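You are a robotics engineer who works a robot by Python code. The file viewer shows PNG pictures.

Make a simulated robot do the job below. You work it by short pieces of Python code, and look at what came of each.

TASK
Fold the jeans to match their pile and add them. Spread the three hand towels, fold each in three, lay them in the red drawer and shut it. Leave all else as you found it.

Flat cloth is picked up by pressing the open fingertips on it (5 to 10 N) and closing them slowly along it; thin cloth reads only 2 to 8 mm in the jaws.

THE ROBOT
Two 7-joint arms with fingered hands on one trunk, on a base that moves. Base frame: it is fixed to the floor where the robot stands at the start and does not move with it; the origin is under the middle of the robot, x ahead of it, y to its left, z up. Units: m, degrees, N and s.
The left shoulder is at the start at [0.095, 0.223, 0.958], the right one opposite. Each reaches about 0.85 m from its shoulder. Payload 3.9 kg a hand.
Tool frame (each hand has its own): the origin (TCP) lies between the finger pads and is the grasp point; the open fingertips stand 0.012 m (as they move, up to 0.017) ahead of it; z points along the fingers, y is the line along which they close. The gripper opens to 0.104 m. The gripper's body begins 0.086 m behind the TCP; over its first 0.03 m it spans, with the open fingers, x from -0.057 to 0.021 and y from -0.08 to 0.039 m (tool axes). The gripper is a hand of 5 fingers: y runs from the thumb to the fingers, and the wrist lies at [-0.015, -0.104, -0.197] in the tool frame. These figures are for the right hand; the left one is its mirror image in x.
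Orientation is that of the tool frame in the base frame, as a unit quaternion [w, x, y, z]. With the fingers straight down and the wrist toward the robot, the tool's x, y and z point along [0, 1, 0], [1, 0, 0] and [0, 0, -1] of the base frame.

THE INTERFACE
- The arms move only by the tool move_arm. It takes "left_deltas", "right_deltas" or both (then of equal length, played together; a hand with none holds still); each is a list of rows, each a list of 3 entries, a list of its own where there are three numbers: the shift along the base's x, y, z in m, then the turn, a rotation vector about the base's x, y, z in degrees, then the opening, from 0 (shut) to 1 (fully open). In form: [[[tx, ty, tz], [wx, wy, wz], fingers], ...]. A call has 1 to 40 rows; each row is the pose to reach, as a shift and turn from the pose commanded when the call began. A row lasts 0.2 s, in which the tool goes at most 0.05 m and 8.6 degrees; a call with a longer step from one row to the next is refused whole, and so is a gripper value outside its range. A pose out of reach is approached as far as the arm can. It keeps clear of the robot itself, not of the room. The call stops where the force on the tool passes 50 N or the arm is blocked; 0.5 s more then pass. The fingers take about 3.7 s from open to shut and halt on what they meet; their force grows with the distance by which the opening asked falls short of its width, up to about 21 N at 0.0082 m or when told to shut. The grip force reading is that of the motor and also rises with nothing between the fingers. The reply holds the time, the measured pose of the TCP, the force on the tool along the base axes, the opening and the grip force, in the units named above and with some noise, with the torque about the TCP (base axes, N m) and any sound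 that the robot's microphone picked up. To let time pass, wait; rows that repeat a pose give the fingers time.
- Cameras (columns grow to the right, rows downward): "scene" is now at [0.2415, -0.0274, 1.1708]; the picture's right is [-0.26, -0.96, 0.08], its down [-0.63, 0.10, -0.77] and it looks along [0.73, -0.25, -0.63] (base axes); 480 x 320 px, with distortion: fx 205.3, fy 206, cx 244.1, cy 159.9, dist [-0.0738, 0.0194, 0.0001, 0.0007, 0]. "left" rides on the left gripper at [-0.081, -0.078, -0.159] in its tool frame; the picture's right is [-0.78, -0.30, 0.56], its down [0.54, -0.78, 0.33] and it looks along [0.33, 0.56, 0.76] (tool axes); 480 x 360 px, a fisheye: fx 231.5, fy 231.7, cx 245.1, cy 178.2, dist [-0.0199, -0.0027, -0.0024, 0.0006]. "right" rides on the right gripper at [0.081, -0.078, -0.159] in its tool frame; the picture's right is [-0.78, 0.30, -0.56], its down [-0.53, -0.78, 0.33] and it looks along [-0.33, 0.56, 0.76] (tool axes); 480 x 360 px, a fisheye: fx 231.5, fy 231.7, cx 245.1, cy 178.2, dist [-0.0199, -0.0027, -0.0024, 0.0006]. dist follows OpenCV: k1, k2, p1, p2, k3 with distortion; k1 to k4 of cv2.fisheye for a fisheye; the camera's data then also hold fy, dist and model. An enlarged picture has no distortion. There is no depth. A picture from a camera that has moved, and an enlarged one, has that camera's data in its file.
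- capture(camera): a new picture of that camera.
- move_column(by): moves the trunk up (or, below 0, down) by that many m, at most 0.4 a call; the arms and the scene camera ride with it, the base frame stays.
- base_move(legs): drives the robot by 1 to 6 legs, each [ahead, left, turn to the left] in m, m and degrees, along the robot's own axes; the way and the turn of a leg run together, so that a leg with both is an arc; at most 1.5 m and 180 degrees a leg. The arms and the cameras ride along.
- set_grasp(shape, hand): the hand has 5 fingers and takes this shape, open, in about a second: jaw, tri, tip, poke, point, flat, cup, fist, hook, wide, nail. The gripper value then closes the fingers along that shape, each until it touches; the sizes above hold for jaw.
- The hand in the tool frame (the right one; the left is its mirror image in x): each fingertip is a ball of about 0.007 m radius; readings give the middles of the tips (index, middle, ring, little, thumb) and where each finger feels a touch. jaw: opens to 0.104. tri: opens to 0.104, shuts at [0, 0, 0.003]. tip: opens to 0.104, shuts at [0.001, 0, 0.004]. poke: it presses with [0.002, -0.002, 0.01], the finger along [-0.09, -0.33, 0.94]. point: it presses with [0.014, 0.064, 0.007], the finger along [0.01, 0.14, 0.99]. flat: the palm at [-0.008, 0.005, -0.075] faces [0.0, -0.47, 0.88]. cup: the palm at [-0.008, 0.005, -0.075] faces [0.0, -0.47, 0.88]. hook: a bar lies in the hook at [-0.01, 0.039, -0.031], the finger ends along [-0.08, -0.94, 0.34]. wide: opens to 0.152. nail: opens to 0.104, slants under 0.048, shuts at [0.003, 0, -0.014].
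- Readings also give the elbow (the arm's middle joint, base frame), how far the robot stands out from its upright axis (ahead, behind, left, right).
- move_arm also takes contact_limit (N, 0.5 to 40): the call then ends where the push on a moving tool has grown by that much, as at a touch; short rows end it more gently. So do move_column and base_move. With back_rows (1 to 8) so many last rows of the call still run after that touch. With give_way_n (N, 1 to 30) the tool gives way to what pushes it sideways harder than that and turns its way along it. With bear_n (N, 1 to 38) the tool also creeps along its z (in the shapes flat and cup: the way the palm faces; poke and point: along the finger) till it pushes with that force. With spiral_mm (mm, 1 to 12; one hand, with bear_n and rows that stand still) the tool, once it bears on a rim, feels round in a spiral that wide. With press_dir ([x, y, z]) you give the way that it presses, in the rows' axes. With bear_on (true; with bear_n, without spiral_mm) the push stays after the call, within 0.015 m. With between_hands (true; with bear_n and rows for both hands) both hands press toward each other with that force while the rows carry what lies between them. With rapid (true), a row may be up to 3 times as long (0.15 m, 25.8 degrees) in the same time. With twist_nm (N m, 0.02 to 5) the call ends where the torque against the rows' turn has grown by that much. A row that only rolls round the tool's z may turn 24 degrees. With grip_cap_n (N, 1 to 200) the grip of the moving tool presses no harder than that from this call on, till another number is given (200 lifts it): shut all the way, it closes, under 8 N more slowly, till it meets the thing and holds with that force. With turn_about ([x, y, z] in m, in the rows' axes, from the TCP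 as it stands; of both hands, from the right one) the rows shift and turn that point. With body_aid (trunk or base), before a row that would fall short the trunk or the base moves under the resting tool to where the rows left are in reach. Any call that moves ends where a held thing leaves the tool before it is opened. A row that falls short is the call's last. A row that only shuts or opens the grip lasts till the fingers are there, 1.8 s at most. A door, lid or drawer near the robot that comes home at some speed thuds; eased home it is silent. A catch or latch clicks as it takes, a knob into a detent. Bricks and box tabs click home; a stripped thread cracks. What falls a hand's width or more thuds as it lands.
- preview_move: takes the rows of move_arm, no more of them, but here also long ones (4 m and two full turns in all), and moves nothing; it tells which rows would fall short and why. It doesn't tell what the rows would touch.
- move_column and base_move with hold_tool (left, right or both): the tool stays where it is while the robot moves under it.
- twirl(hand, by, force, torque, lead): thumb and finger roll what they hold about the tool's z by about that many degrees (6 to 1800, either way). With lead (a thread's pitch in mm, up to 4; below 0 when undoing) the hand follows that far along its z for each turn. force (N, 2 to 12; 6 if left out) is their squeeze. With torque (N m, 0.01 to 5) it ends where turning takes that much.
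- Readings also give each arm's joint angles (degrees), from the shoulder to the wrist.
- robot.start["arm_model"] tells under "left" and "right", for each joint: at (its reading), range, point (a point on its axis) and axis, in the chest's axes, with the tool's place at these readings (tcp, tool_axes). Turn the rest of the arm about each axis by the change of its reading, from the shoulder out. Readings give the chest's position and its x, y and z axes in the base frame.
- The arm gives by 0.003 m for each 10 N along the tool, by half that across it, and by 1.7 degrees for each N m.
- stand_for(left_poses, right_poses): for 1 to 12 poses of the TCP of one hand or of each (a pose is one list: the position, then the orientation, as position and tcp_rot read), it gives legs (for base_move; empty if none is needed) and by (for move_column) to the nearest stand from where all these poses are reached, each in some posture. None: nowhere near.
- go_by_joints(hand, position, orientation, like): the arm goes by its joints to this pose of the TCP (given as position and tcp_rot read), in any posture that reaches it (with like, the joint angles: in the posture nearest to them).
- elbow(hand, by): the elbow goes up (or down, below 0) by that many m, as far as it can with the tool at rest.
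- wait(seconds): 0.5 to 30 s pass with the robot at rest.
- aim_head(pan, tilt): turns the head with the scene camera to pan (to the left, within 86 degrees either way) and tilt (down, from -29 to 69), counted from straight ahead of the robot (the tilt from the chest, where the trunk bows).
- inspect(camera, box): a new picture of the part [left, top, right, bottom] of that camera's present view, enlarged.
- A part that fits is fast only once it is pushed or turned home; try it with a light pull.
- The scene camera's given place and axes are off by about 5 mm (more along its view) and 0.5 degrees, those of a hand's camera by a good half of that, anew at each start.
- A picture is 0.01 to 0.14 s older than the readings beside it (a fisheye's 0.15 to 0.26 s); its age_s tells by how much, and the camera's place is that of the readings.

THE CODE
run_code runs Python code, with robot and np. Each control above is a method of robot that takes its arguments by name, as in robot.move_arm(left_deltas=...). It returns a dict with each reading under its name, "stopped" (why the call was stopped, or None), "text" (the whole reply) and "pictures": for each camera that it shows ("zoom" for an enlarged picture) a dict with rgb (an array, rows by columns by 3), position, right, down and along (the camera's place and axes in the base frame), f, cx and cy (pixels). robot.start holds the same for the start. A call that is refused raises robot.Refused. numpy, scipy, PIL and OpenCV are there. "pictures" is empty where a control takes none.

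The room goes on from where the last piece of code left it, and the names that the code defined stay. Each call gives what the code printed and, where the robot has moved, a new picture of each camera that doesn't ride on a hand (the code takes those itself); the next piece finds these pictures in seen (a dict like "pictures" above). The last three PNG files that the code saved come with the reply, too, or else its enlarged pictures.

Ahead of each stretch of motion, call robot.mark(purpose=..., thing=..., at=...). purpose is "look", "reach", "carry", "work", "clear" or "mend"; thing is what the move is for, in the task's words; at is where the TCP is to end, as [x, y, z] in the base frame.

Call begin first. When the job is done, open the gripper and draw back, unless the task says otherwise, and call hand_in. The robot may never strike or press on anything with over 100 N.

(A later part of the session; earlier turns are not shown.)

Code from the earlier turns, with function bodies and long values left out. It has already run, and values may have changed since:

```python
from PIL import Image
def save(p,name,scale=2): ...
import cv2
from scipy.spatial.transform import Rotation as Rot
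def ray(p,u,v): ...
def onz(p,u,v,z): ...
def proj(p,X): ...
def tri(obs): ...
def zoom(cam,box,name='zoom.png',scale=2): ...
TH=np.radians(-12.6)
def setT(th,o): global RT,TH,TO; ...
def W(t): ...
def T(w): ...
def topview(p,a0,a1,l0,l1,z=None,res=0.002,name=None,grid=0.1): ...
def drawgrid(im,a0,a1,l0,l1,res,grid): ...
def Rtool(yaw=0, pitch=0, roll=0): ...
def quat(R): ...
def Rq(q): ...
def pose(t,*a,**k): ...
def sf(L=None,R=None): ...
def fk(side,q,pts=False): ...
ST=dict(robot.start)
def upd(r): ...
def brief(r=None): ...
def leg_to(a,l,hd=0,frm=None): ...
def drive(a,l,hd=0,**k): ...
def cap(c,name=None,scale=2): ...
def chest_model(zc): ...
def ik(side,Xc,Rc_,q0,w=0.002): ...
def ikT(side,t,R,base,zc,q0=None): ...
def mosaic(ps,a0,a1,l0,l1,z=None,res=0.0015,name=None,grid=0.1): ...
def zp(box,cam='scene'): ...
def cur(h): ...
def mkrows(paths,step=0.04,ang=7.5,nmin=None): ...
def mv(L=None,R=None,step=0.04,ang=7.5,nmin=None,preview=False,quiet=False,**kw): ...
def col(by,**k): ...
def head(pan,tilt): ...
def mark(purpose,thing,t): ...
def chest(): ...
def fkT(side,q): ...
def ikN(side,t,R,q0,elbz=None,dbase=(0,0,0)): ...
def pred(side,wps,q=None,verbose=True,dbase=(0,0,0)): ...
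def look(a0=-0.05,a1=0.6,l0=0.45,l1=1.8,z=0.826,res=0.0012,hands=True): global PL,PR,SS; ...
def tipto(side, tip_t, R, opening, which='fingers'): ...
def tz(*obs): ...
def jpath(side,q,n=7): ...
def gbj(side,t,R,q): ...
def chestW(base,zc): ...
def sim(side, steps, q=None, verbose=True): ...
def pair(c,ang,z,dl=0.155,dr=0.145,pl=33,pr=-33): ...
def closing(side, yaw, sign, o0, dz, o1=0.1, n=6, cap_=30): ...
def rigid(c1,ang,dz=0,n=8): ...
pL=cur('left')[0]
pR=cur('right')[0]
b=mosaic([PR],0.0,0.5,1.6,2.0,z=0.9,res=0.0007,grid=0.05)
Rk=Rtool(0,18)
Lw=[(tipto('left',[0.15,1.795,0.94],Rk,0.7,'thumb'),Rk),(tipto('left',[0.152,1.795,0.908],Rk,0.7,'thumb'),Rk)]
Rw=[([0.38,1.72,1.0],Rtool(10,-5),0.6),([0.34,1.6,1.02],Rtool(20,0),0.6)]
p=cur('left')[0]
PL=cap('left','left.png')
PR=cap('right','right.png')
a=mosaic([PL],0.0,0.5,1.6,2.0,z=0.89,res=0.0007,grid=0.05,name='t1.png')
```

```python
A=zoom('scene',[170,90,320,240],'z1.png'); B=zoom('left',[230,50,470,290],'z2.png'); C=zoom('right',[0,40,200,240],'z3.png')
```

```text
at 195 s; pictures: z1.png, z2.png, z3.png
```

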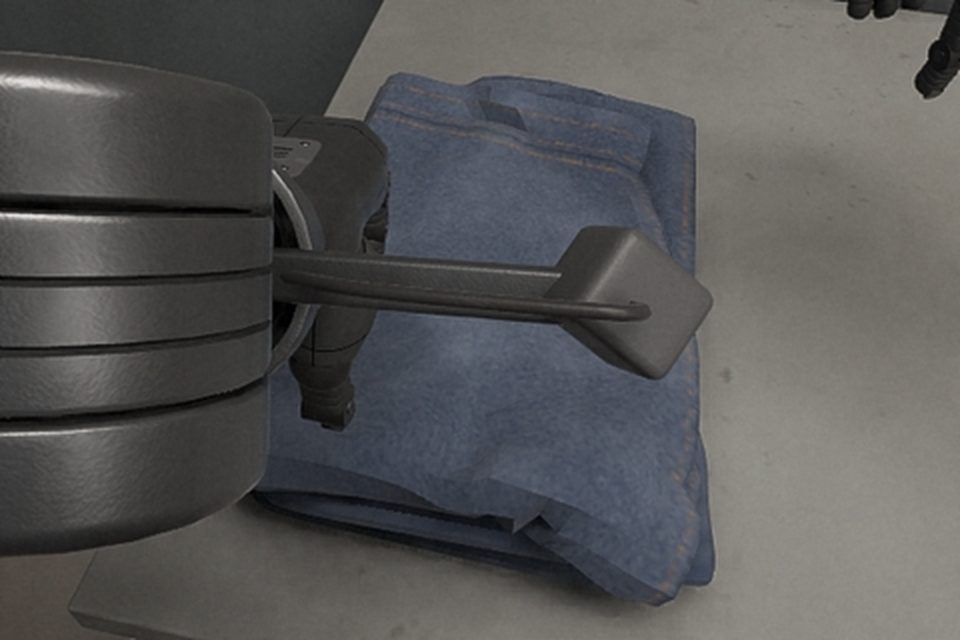

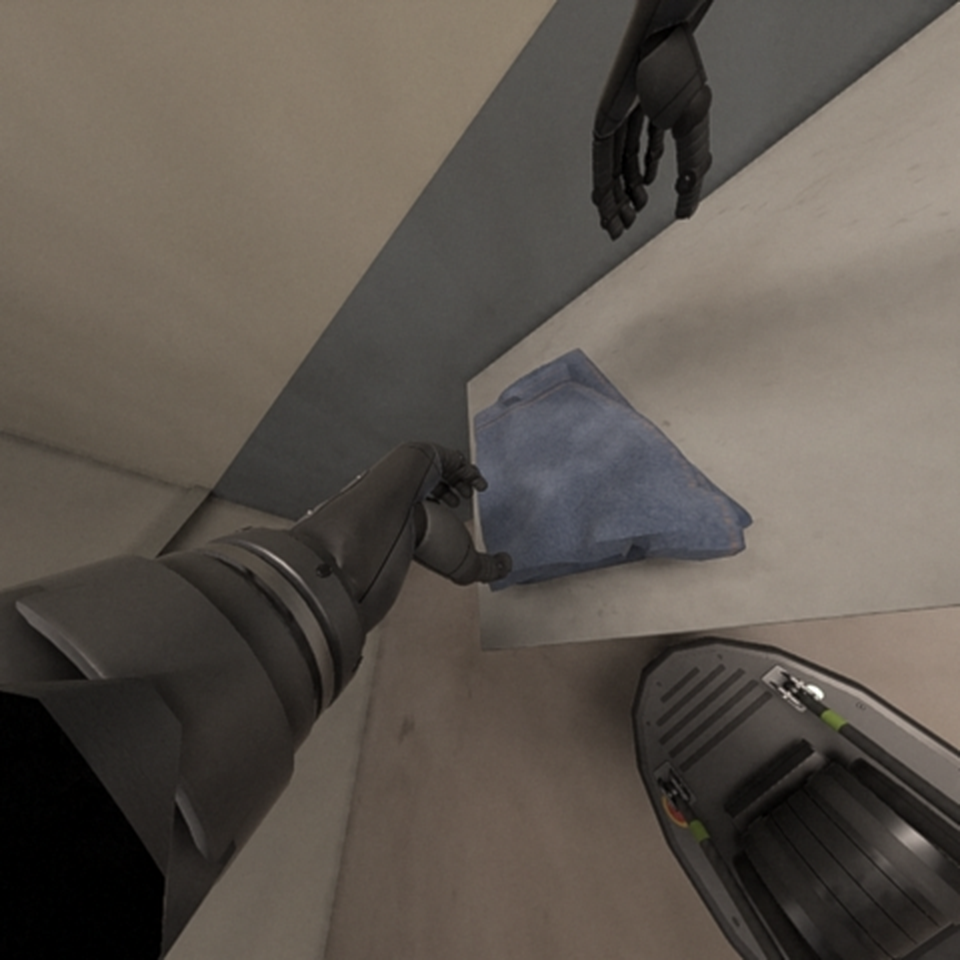

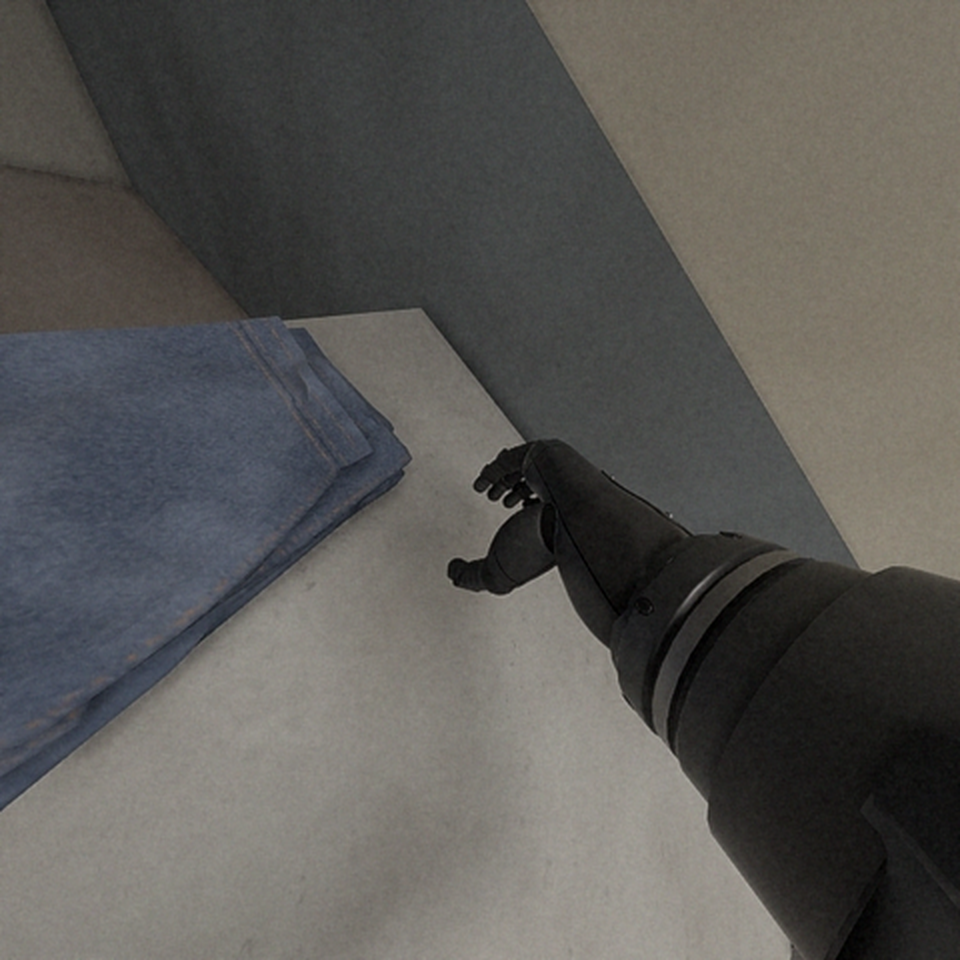

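```python
def rel(x,y,z):
    b=ST['robot x, y, heading']; h=np.radians(b[2]); return T([b[0]+x*np.cos(h)-y*np.sin(h),b[1]+x*np.sin(h)+y*np.cos(h),z])
def hd(): return ST['robot x, y, heading'][2]-np.degrees(TH)
def drive2(pts,**k):
    legs=[];frm=list(ST['robot x, y, heading'])
    for a,l,h in pts:
        legs.append(leg_to(a,l,h,frm)); w=W([a,l,0]); frm=[w[0],w[1],np.degrees(TH)+h]
    r=upd(robot.base_move(legs=legs,**k)); brief(r); return r
mark('reach','hand towels',[0.17,0.85,1.03])
Lw=[(rel(0.5,0.38,1.03),Rtool(hd()-10,0),0.5)]
pred('left',Lw); mv(L=Lw,step=0.045,quiet=True)
Jz=zoom('scene',[170,90,320,240],'z1.png')
drive2([(-0.33,1.35,0),(-0.3,0.42,0)])
head(0,38)
look(-0.05,0.8,-0.1,0.9,res=0.001,z=0.84,hands=False)
```

```text
left [-0.021  2.288  1.03 ] q [ 98  74 -64 102  84 -81  18] err 0.0 0.0 elbow [-0.396  2.25   1.094]
t=205.4 stop=None
 left T=[0.197 0.786 1.029] z=[-0. -0. -1.] y=[ 0.99 -0.17 -0.  ] F=[-0.4  0.1  0. ] w=0.0517 g=0.0 elbowT=[-0.15  0.94  1.09] q=[97, 73, -63, 102, 84, -80, 18]
 right T=[0.176 0.011 1.021] z=[ 0. -0. -1.] y=[ 0.99 -0.16  0.  ] F=[ 0.2  0.3 -0.2] w=0.0612 g=0.1 elbowT=[-0.17 -0.14  1.11] q=[113, 78, -83, 111, 76, -82, 42]
 base T=[-0.305  0.404] hd=0.4 chest=[-0.295  0.404  1.09 ] trunk=[-0.206, 0.185]
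at 207 s; pictures: scene, z1.png, scene.png, top.png
```

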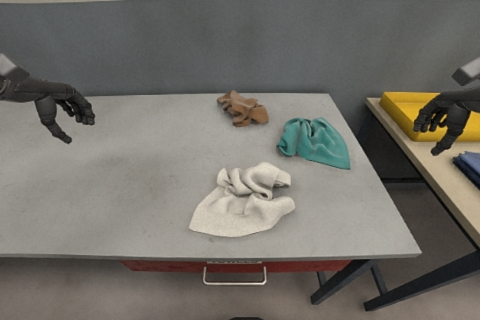

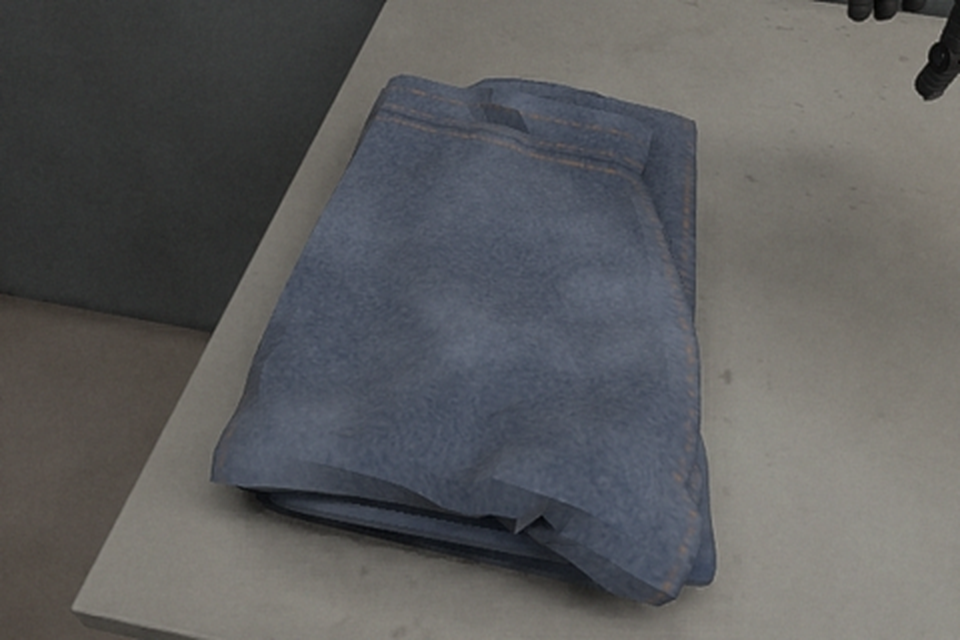

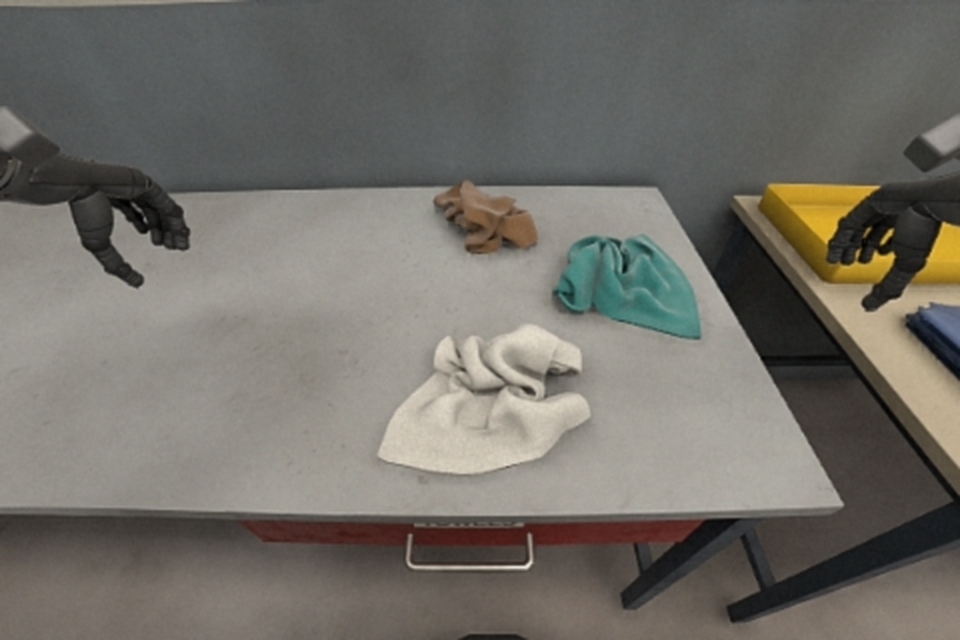

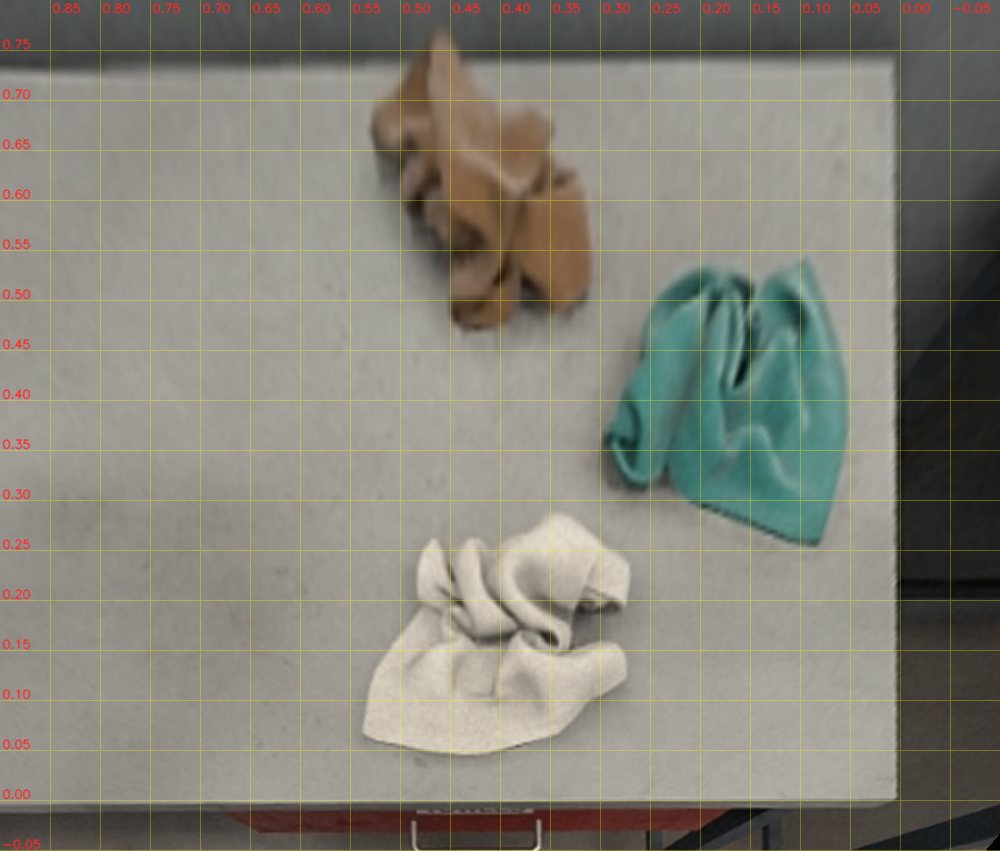

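```python
Aw=zoom('scene',[180,155,305,240],'z1.png'); At=zoom('scene',[268,110,358,172],'z2.png'); Ab=zoom('scene',[205,82,280,132],'z3.png')
```

```text
at 207 s; pictures: z1.png, z2.png, z3.png
```

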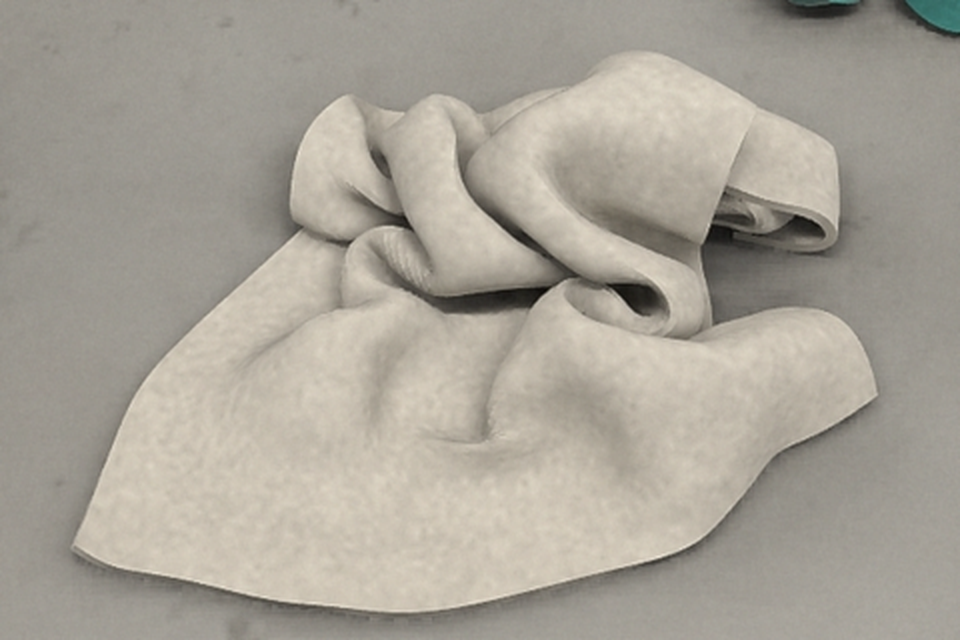

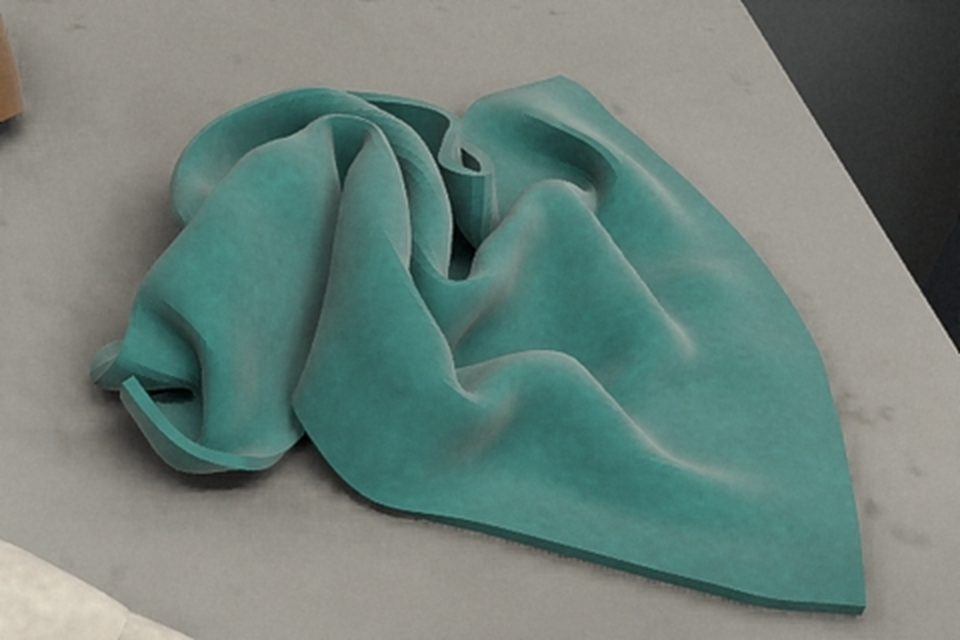

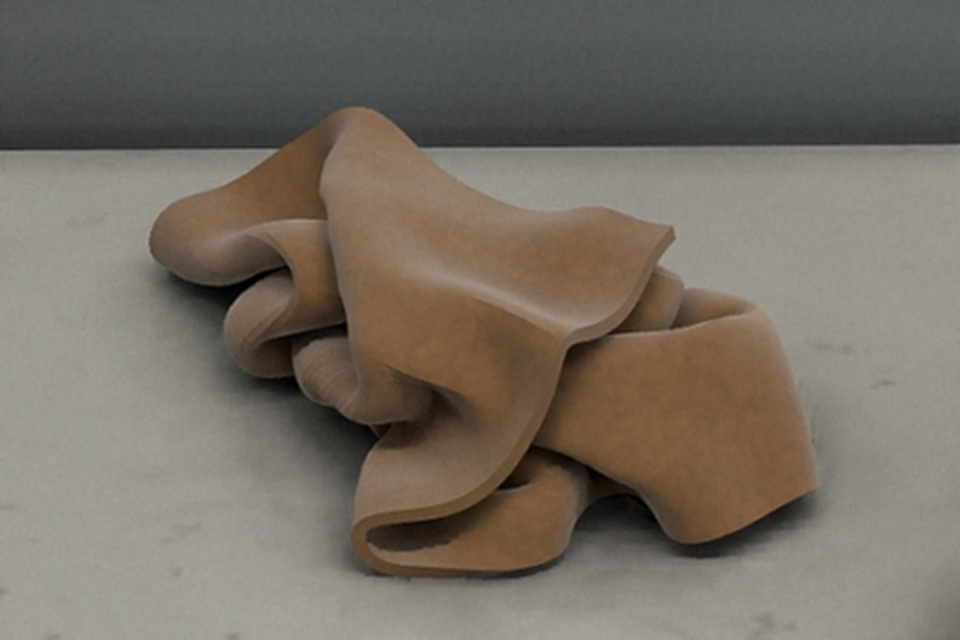

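```python
def zat(cam,t,half=0.16,name=None,scale=2):
    p=cap(cam); c=proj(p,W(t))[0]; d=np.linalg.norm(W(t)-p['position']); r=max(20,p['f']*half/d)
    H,Wd=p['rgb'].shape[:2]
    box=[max(0,c[0]-r),max(0,c[1]-r),min(Wd,c[0]+r),min(H,c[1]+r)]
    q=zp(box,cam)
    if name: save(q,name,scale)
    return q
PL=cap('left'); PR=cap('right'); Image.fromarray(np.hstack([PL['rgb'],PR['rgb']])).resize((1440,540),Image.LANCZOS).save('hands.png')
Bw=zat('left',[0.16,0.4,0.84],0.17,'z1.png'); Cw=zat('right',[0.16,0.4,0.84],0.17,'z2.png')
```

```text
at 207 s; pictures: hands.png, z1.png, z2.png
```

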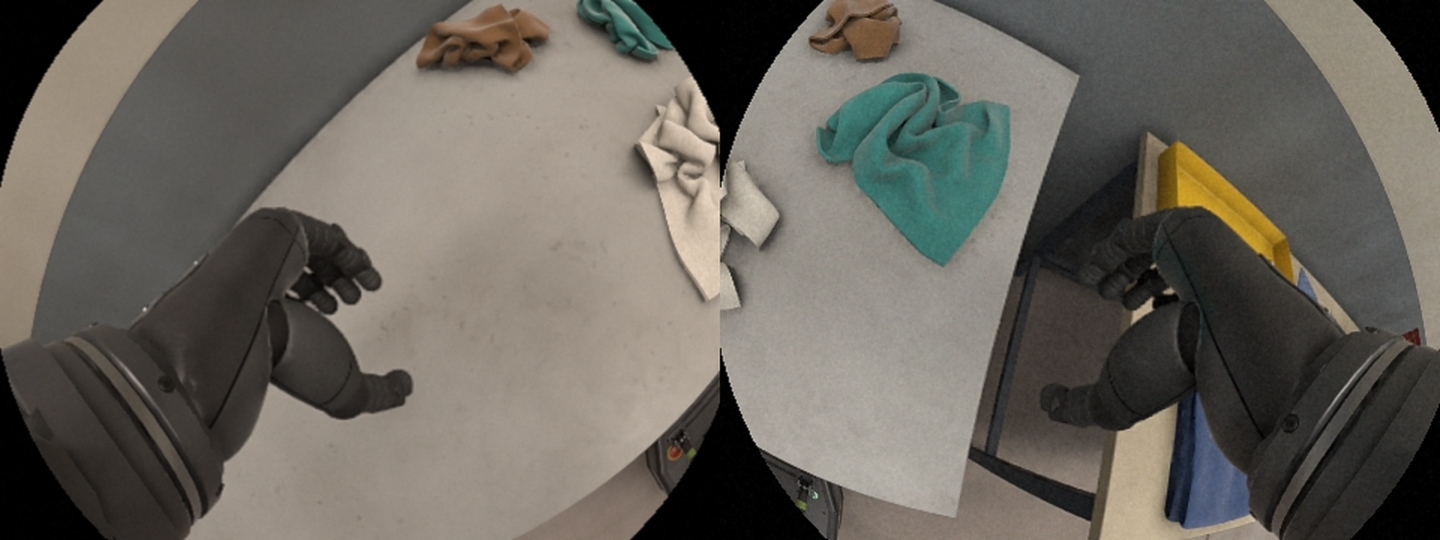

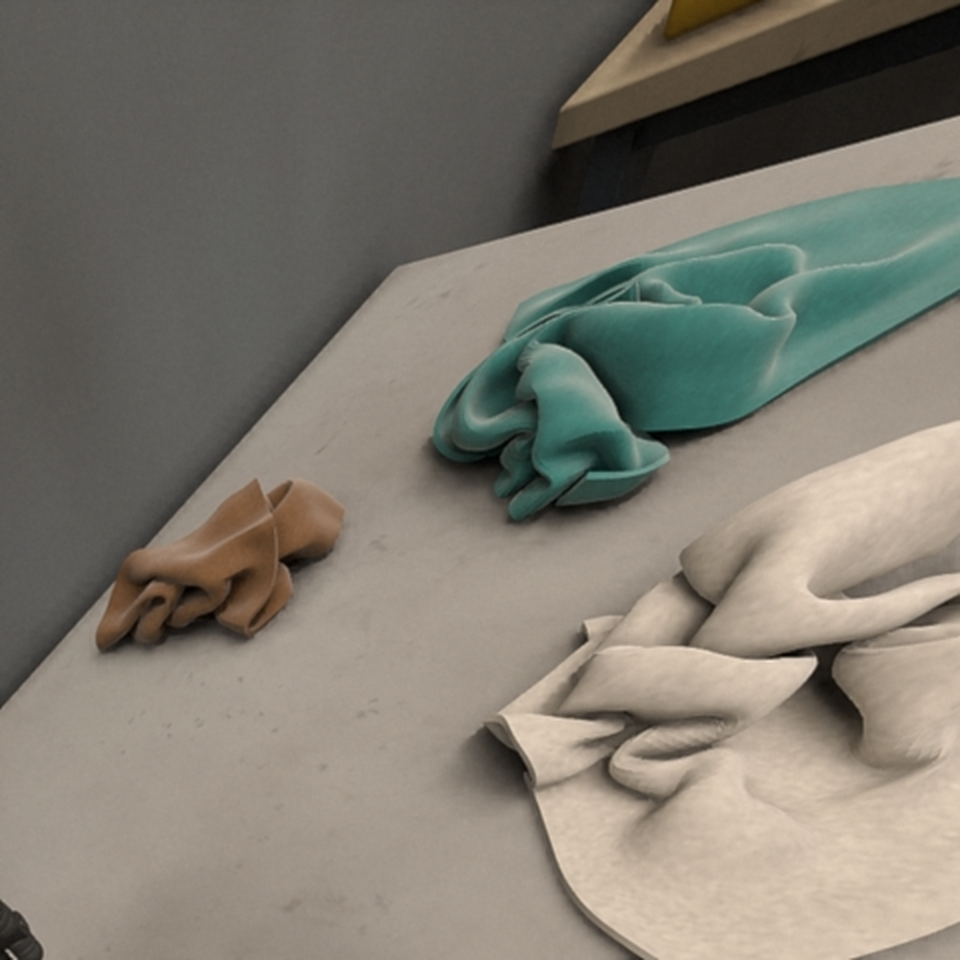

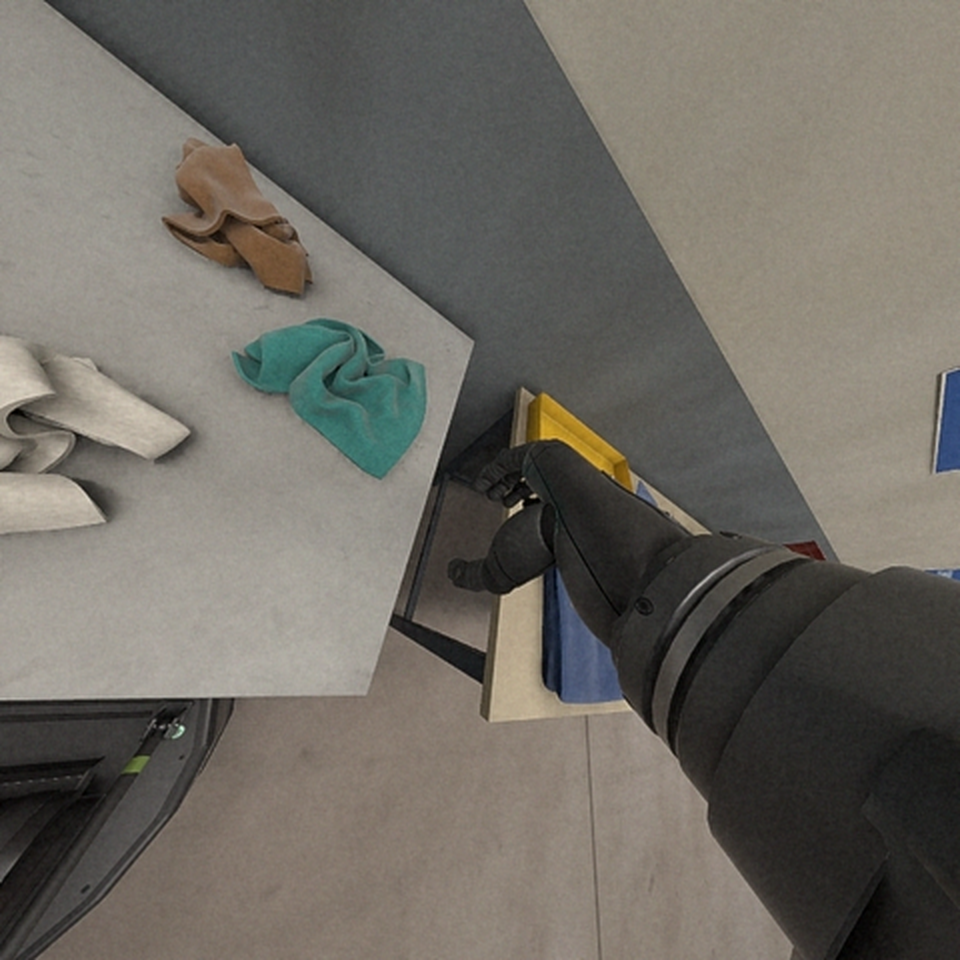

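```python
print(tz((Aw,877,393),(Cw,105,522)),tz((Aw,815,308),(Cw,80,478)))
print(T(onz(Aw,73/2,548/2,0.824)),T(onz(Aw,180/2,578/2,0.824)),T(onz(Aw,135/2,400/2,0.824)),T(onz(Aw,777/2,455/2,0.83)))
Rl=Rtool(-20,3); Rr=Rtool(40,3)
Lw=[([0.1,0.54,0.92],Rl,0.45),([0.076,0.508,0.845],Rl,0.45)]
Rw=[([0.13,0.26,0.92],Rr,0.5),([0.122,0.298,0.845],Rr,0.5)]
pred('left',Lw);pred('right',Rw); mv(L=Lw,R=Rw,preview=True);
```

```text
(array([0.124, 0.271, 0.836]), array([0.0008, 0.0008])) (array([0.149, 0.292, 0.853]), array([0.0015, 0.0015]))
[0.0732 0.5416 0.824 ] [0.0631 0.505  0.824 ] [0.1286 0.5305 0.824 ] [0.1041 0.3076 0.83  ]
left [0.1  0.54 0.92] q [ 87  55 -73 139  58 -81  62] err 0.0 0.0 elbow [-0.058  0.886  1.056]
left [0.076 0.508 0.845] q [ 77  49 -81 142  39 -83  71] err 0.0 0.0 elbow [-0.042  0.863  1.009]
right [0.13 0.26 0.92] q [101  62 -89 129  74 -57  33] err 0.0 0.0 elbow [-0.083 -0.096  1.097]
right [0.122 0.298 0.845] q [ 90  55 -93 129  55 -55  45] err 0.0 0.0 elbow [-0.052 -0.074  1.061]
11 rows: every row is in reach
left fingertips at the last pose, as now bent (base frame): [[0.693, -0.136, 0.843], [0.702, -0.121, 0.843], [0.711, -0.107, 0.846], [0.72, -0.096, 0.859], [0.64, -0.095, 0.84]]
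right fingertips at the last pose, as now bent (base frame): [[0.699, -0.306, 0.842], [0.707, -0.321, 0.842], [0.715, -0.336, 0.846], [0.723, -0.348, 0.859], [0.633, -0.347, 0.839]]
at 207 s; pictures: scene
```

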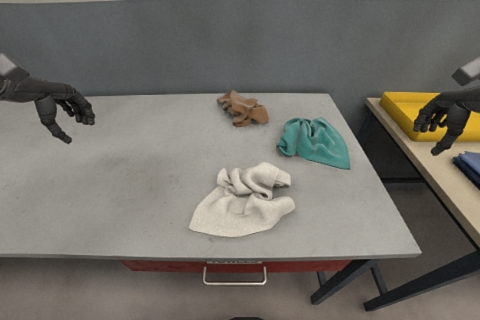

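```python
mark('reach','white hand towel',[0.08,0.512,0.833])
Lw=[([0.1,0.56,0.94],Rl,0.45),([0.08,0.512,0.885],Rl,0.45)]
Rw=[([0.13,0.24,0.94],Rr,0.45),([0.125,0.297,0.885],Rr,0.45)]
mv(L=Lw,R=Rw,step=0.045)
def handviews(c=None,r=0.12,z=0.824,res=0.0004,zl=None,zr=None):
    global PL,PR
    PL=cap('left'); PR=cap('right'); Image.fromarray(np.hstack([PL['rgb'],PR['rgb']])).resize((1440,540),Image.LANCZOS).save('hands.png')
    ims=[]
    for h,p,zz in(('left',PL,zl),('right',PR,zr)):
        t=cur(h)[0]; a0=round(t[0]-r,2); l0=round(t[1]-r,2)
        im=mosaic([p],a0,a0+2*r+1e-6,l0,l0+2*r+1e-6,z=zz or z,res=res,grid=0.02)
        for k,tip in enumerate(ST[h+'_fingertips']):
            w=t+RT.T@(cur(h)[1]@np.array(tip)); cv2.circle(im,(int((l0+2*r-w[1])/res),int((a0+2*r-w[0])/res)),int(0.007/res),(255,0,255) if k<4 else (0,255,0),1)
        ims.append(im[:int(2*r/res),:int(2*r/res)])
    Image.fromarray(np.hstack(ims)).save('t1.png')
handviews(zr=0.838)
```

```text
t=209.5 stop=None
 left T=[0.081 0.513 0.885] z=[ 0.05 -0.02 -1.  ] y=[ 0.94 -0.34  0.05] F=[ 0.1 -0.5 -0.1] w=0.0462 g=0.1 elbowT=[-0.04  0.87  1.03] q=[82, 50, -76, 142, 48, -84, 69]
 right T=[0.126 0.296 0.884] z=[ 0.04  0.04 -1.  ] y=[0.76 0.64 0.05] F=[ 0.2  0.3 -0.2] w=0.0473 g=0.1 elbowT=[-0.05 -0.08  1.08] q=[96, 55, -91, 129, 62, -57, 42]
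 base T=[-0.305  0.404] hd=0.4 chest=[-0.295  0.403  1.09 ] trunk=[-0.206, 0.185]
 left joints allow a turn about the tool's z of: [240.0, -90.0] | right joints allow a turn about the tool's z of: [120.0, -210.0]
at 210 s; pictures: scene, hands.png, t1.png
```

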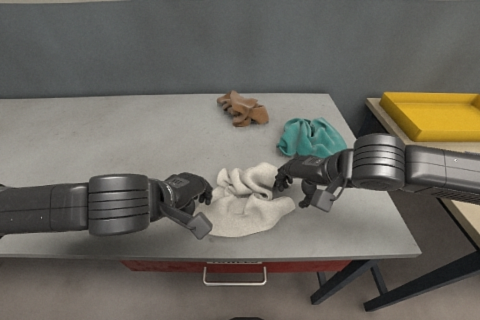

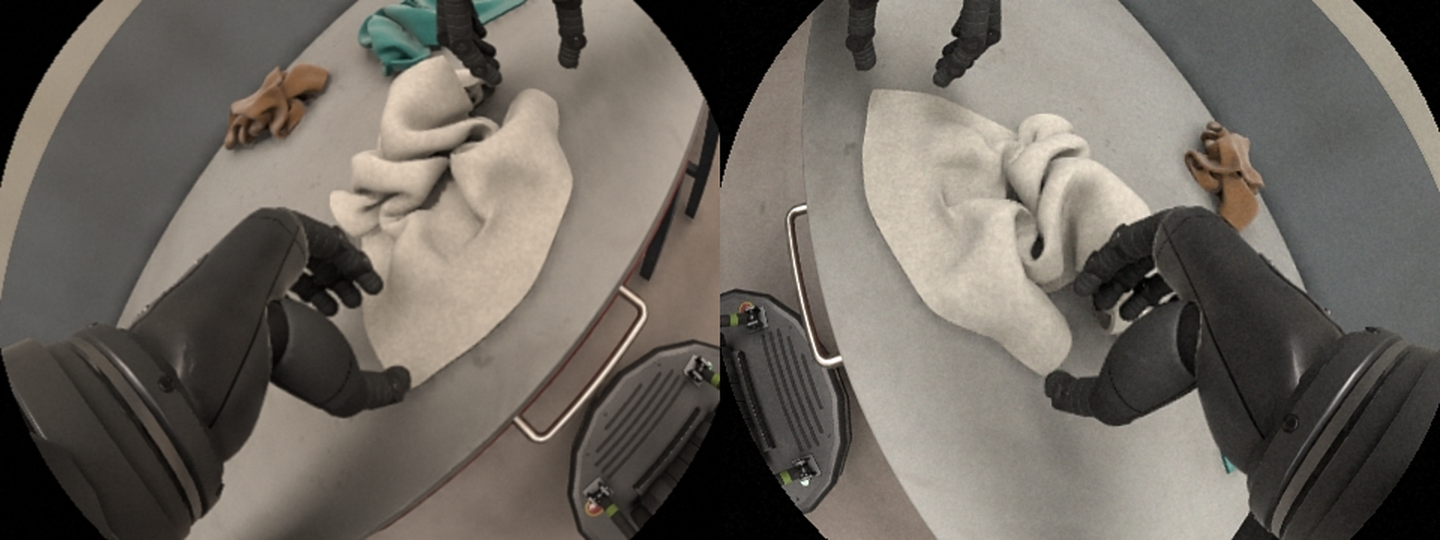

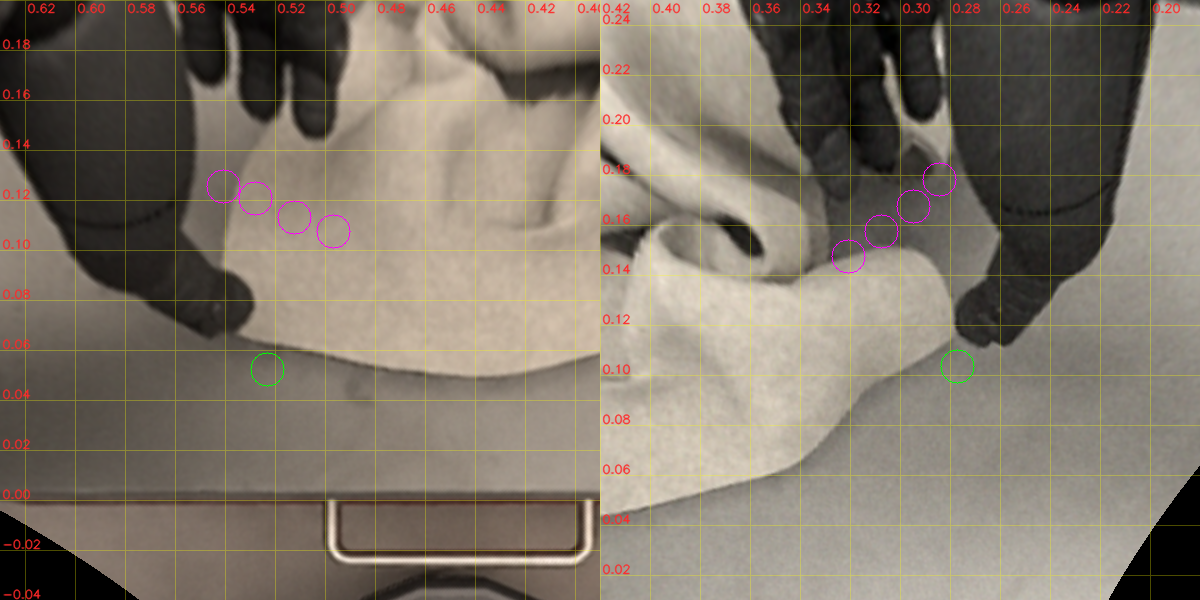

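```python
mv(L=[([0.08,0.511,0.835],)],R=[([0.125,0.301,0.835],)],step=0.017,quiet=True)
mv(L=[(None,)],R=[(None,)],nmin=[3],bear_n=6,press_dir=[0,0,-1],quiet=True)
print(cur('left')[0],cur('right')[0],ST['left_force'],ST['right_force'])
def closeshift(side,sign,o0,pitch=None,frac=1.0):
    p,R=cur(side); y=RT.T@R[:,1]; y[2]=0; y/=np.linalg.norm(y)
    d=sign*y*0.052*(o0-0.05)*frac
    R1=R if pitch is None else R@Rot.from_euler('x',-pitch,degrees=True).as_matrix()
    return [(p+d,R1,0.03),(None,None,0.0)]
mark('work','white hand towel',[0.2,0.52,1.0])
mv(L=closeshift('left',1,0.45,frac=0.5),R=closeshift('right',1,0.45,frac=0.5),nmin=[10,1],bear_n=7,press_dir=[0,0,-1])
mv(L=[([0.1,0.515,0.87],Rtool(-15,5)),([0.2,0.525,1.0],Rtool(-12,20))],R=[([0.13,0.3,0.87],Rtool(32,5)),([0.2,0.285,1.0],Rtool(12,20))],step=[0.02,0.035])
cap('scene','scene.png');
```

```text
[0.08   0.5105 0.8334] [0.1247 0.3016 0.8341] [0.0, 1.0, 8.6] [0.3, 0.6, 5.0]
t=214.6 stop=None
 left T=[0.088 0.507 0.833] z=[ 0.05 -0.02 -1.  ] y=[ 0.94 -0.34  0.06] F=[-2.1  1.   8.9] w=0.0116 g=20.7 elbowT=[-0.04  0.86  1.01] q=[76, 49, -82, 139, 36, -79, 70]
 right T=[0.133 0.308 0.834] z=[ 0.05  0.04 -1.  ] y=[0.77 0.64 0.06] F=[ 0.1 -2.   7.6] w=0.0104 g=21.4 elbowT=[-0.04 -0.07  1.05] q=[88, 52, -93, 127, 52, -53, 45]
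 base T=[-0.305  0.404] hd=0.4 chest=[-0.296  0.403  1.09 ] trunk=[-0.206, 0.185]
 left joints allow a turn about the tool's z of: [240.0, -90.0] | right joints allow a turn about the tool's z of: [120.0, -210.0]
t=216.6 stop=None
 left T=[0.201 0.525 0.996] z=[ 0.33 -0.07 -0.94] y=[ 0.92 -0.2   0.34] F=[-0.3 -0.5  0.4] w=0.0070 g=21.2 elbowT=[-0.02  0.86  1.07] q=[91, 48, -69, 128, 45, -81, 65]
 right T=[0.201 0.285 0.996] z=[ 0.33  0.07 -0.94] y=[0.92 0.2  0.33] F=[ 0.3 -0.4 -0.4] w=0.0049 g=20.9 elbowT=[-0.03 -0.06  1.1 ] q=[101, 49, -80, 128, 47, -76, 70]
 base T=[-0.305  0.404] hd=0.4 chest=[-0.294  0.403  1.089] trunk=[-0.206, 0.185]
 left joints allow a turn about the tool's z of: [230.0, -100.0] | right joints allow a turn about the tool's z of: [100.0, -230.0]
at 217 s; pictures: scene, scene.png
```

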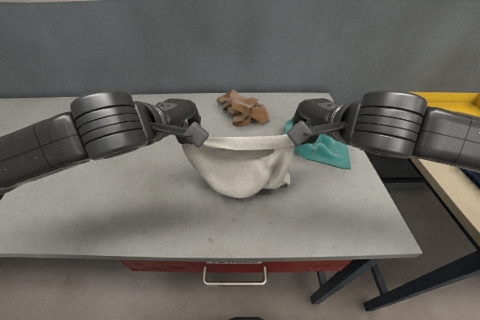

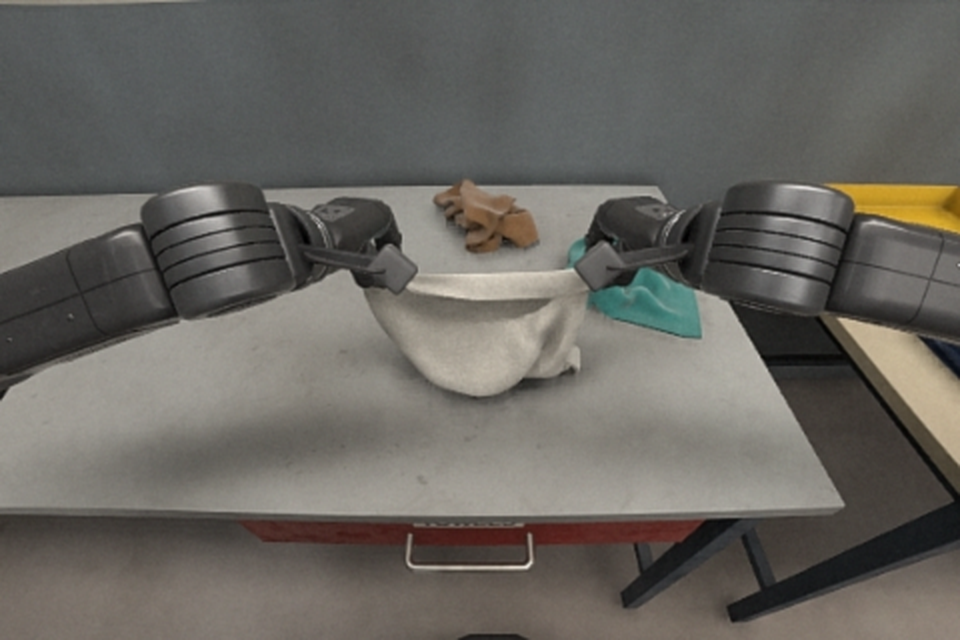

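```python
mark('work','white hand towel',[0.27,0.525,1.38])
col(0.14)
Lw=[([0.27,0.53,1.39],Rtool(-12,55))]; Rw=[([0.27,0.28,1.39],Rtool(12,55))]
pred('left',Lw); r=mv(L=Lw,R=Rw,preview=True)
mv(L=Lw,R=Rw,step=0.04)
head(0,33)
cap('scene','scene.png');
PL=cap('left'); PR=cap('right'); Image.fromarray(np.hstack([PL['rgb'],PR['rgb']])).resize((1440,540),Image.LANCZOS).save('hands.png')
```

```text
t=219.8 stop=None
 left T=[0.202 0.525 1.136] z=[ 0.33 -0.07 -0.94] y=[ 0.92 -0.2   0.34] F=[-0.3 -0.6  0.3] w=0.0068 g=20.9 elbowT=[-0.04  0.82  1.13] q=[64, 38, -47, 122, 36, -88, 49]
 right T=[0.201 0.285 1.135] z=[ 0.33  0.07 -0.94] y=[0.92 0.2  0.34] F=[ 0.5 -0.3 -0.7] w=0.0049 g=21.2 elbowT=[-0.04 -0.02  1.15] q=[68, 40, -52, 122, 38, -86, 52]
 base T=[-0.305  0.404] hd=0.4 chest=[-0.327  0.403  1.232] trunk=[-0.346, 0.045]
left [0.27 0.53 1.39] q [ 81  33 -40 110  26 -71  43] err 0.0 0.0 elbow [-0.009  0.794  1.203]
7 rows: every row is in reach
left fingertips at the last pose, as now bent (base frame): [[0.869, -0.143, 1.399], [0.875, -0.128, 1.398], [0.876, -0.11, 1.395], [0.874, -0.092, 1.403], [0.858, -0.134, 1.388]]
right fingertips at the last pose, as now bent (base frame): [[0.816, -0.371, 1.398], [0.816, -0.39, 1.399], [0.808, -0.406, 1.394], [0.8, -0.421, 1.403], [0.804, -0.378, 1.386]]
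t=222.7 stop=None
 left T=[0.27  0.53  1.391] z=[ 0.8  -0.17 -0.58] y=[ 0.57 -0.12  0.81] F=[-0.5 -3.   0.4] w=0.0068 g=20.6 elbowT=[-0.01  0.79  1.2 ] q=[81, 32, -39, 110, 25, -72, 42]
 right T=[0.271 0.281 1.392] z=[ 0.8   0.17 -0.57] y=[0.56 0.12 0.82] F=[ 0.8  1.1 -1.1] w=0.0046 g=20.6 elbowT=[-0.01  0.01  1.22] q=[84, 34, -44, 110, 26, -70, 46]
 base T=[-0.305  0.404] hd=0.4 chest=[-0.327  0.403  1.233] trunk=[-0.346, 0.045]
 left joints allow a turn about the tool's z of: [200.0, -100.0] | right joints allow a turn about the tool's z of: [60.0, -210.0]
at 226 s; pictures: scene, scene.png, hands.png
```

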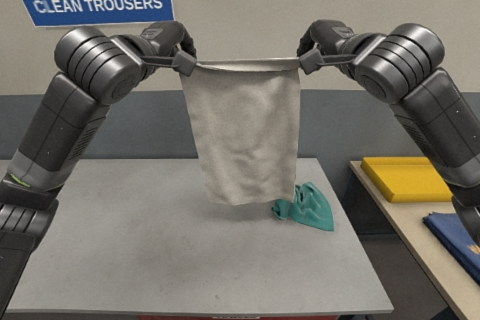

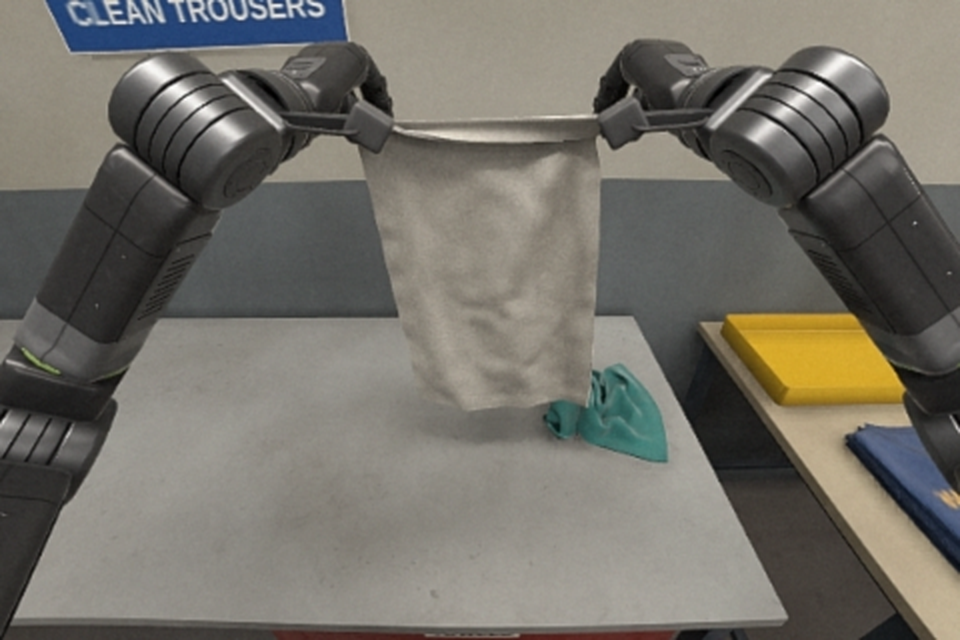

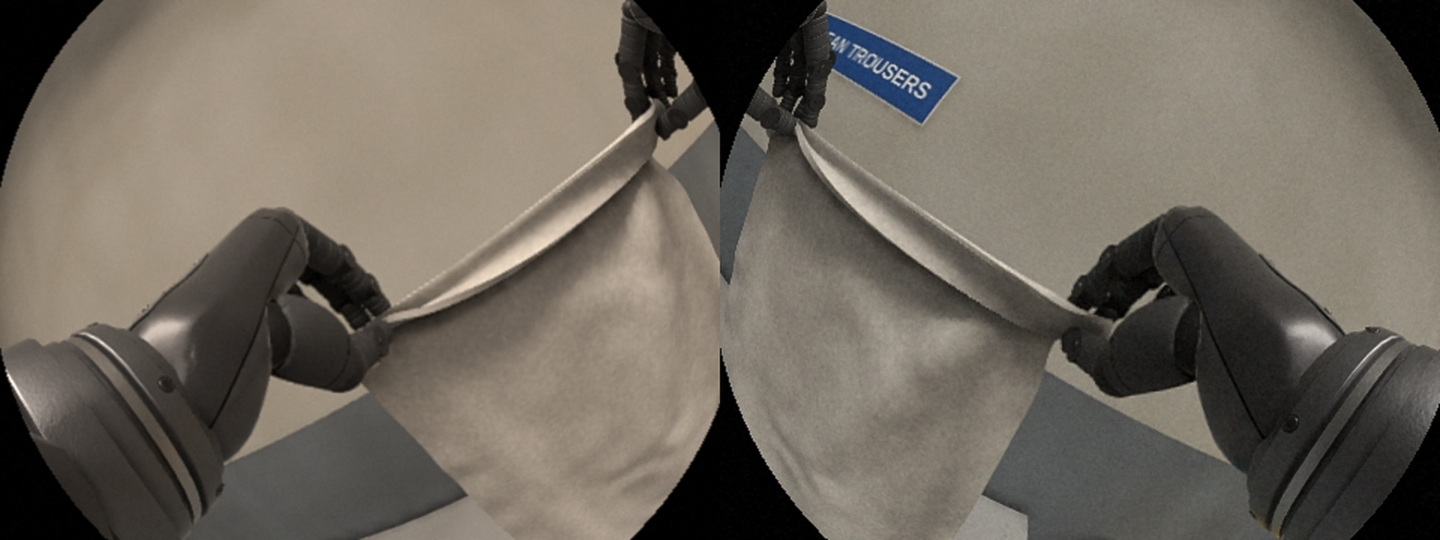

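```python
SS=cap('scene')
def ona(p,u,v,a):
    o,d=ray(p,u,v); o=T(o); d=RT.T@d; return o+d*(a-o[0])/d[0]
for uv in [(412,372),(470,408),(590,403),(362,150),(598,150)]: print(np.round(ona(SS,uv[0]/2,uv[1]/2,0.28),3))
Z=zoom('scene',[170,120,320,220],'z1.png')
for zc,b in [(1.232,(-0.2,1.3,0))]:
    sim('left',[([0.375,1.425,1.39],Rtool(-12,55),b,zc),([0.56,1.425,1.35],Rtool(-12,55),b,zc),([0.56,1.425,1.28],Rtool(-12,50),b,1.15),([0.35,1.425,1.1],Rtool(-12,30),b,1.15),([0.23,1.425,1.0],Rtool(-12,20),(-0.33,1.3,0),1.15),([0.09,1.425,0.845],Rtool(-12,0),(-0.33,1.3,0),1.15)])
```

```text
[0.28  0.525 1.036]
[0.28  0.435 0.957]
[0.28  0.234 0.968]
[0.28  0.55  1.368]
[0.28  0.279 1.368]
left [0.375 1.425 1.39 ] q [ 81  33 -40 112  25 -73  43] err 0.000 0.0 elb [0.1  1.69 1.2 ] wr [0.16 1.49 1.42]
left [0.56  1.425 1.35 ] q [ 83  20 -45  68  24 -41  32] err 0.000 0.0 elb [0.14 1.62 1.21] wr [0.35 1.49 1.38]
left [0.56  1.425 1.28 ] q [ 90  19 -45  66  30 -47  28] err 0.000 0.0 elb [0.15 1.62 1.15] wr [0.35 1.48 1.33]
left [0.35  1.425 1.1  ] q [ 69  39 -46 121  32 -82  48] err 0.000 0.0 elb [0.08 1.72 1.05] wr [0.17 1.48 1.22]
left [0.23  1.425 1.   ] q [ 62  38 -51 115  31 -78  47] err 0.000 0.0 elb [-0.06  1.71  1.02] wr [0.07 1.47 1.15]
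left [0.09  1.425 0.845] q [ 46  43 -59 128  30 -85  57] err 0.000 0.0 elb [-0.12  1.73  0.97] wr [-0.01  1.46  1.04]
at 226 s; pictures: z1.png
```

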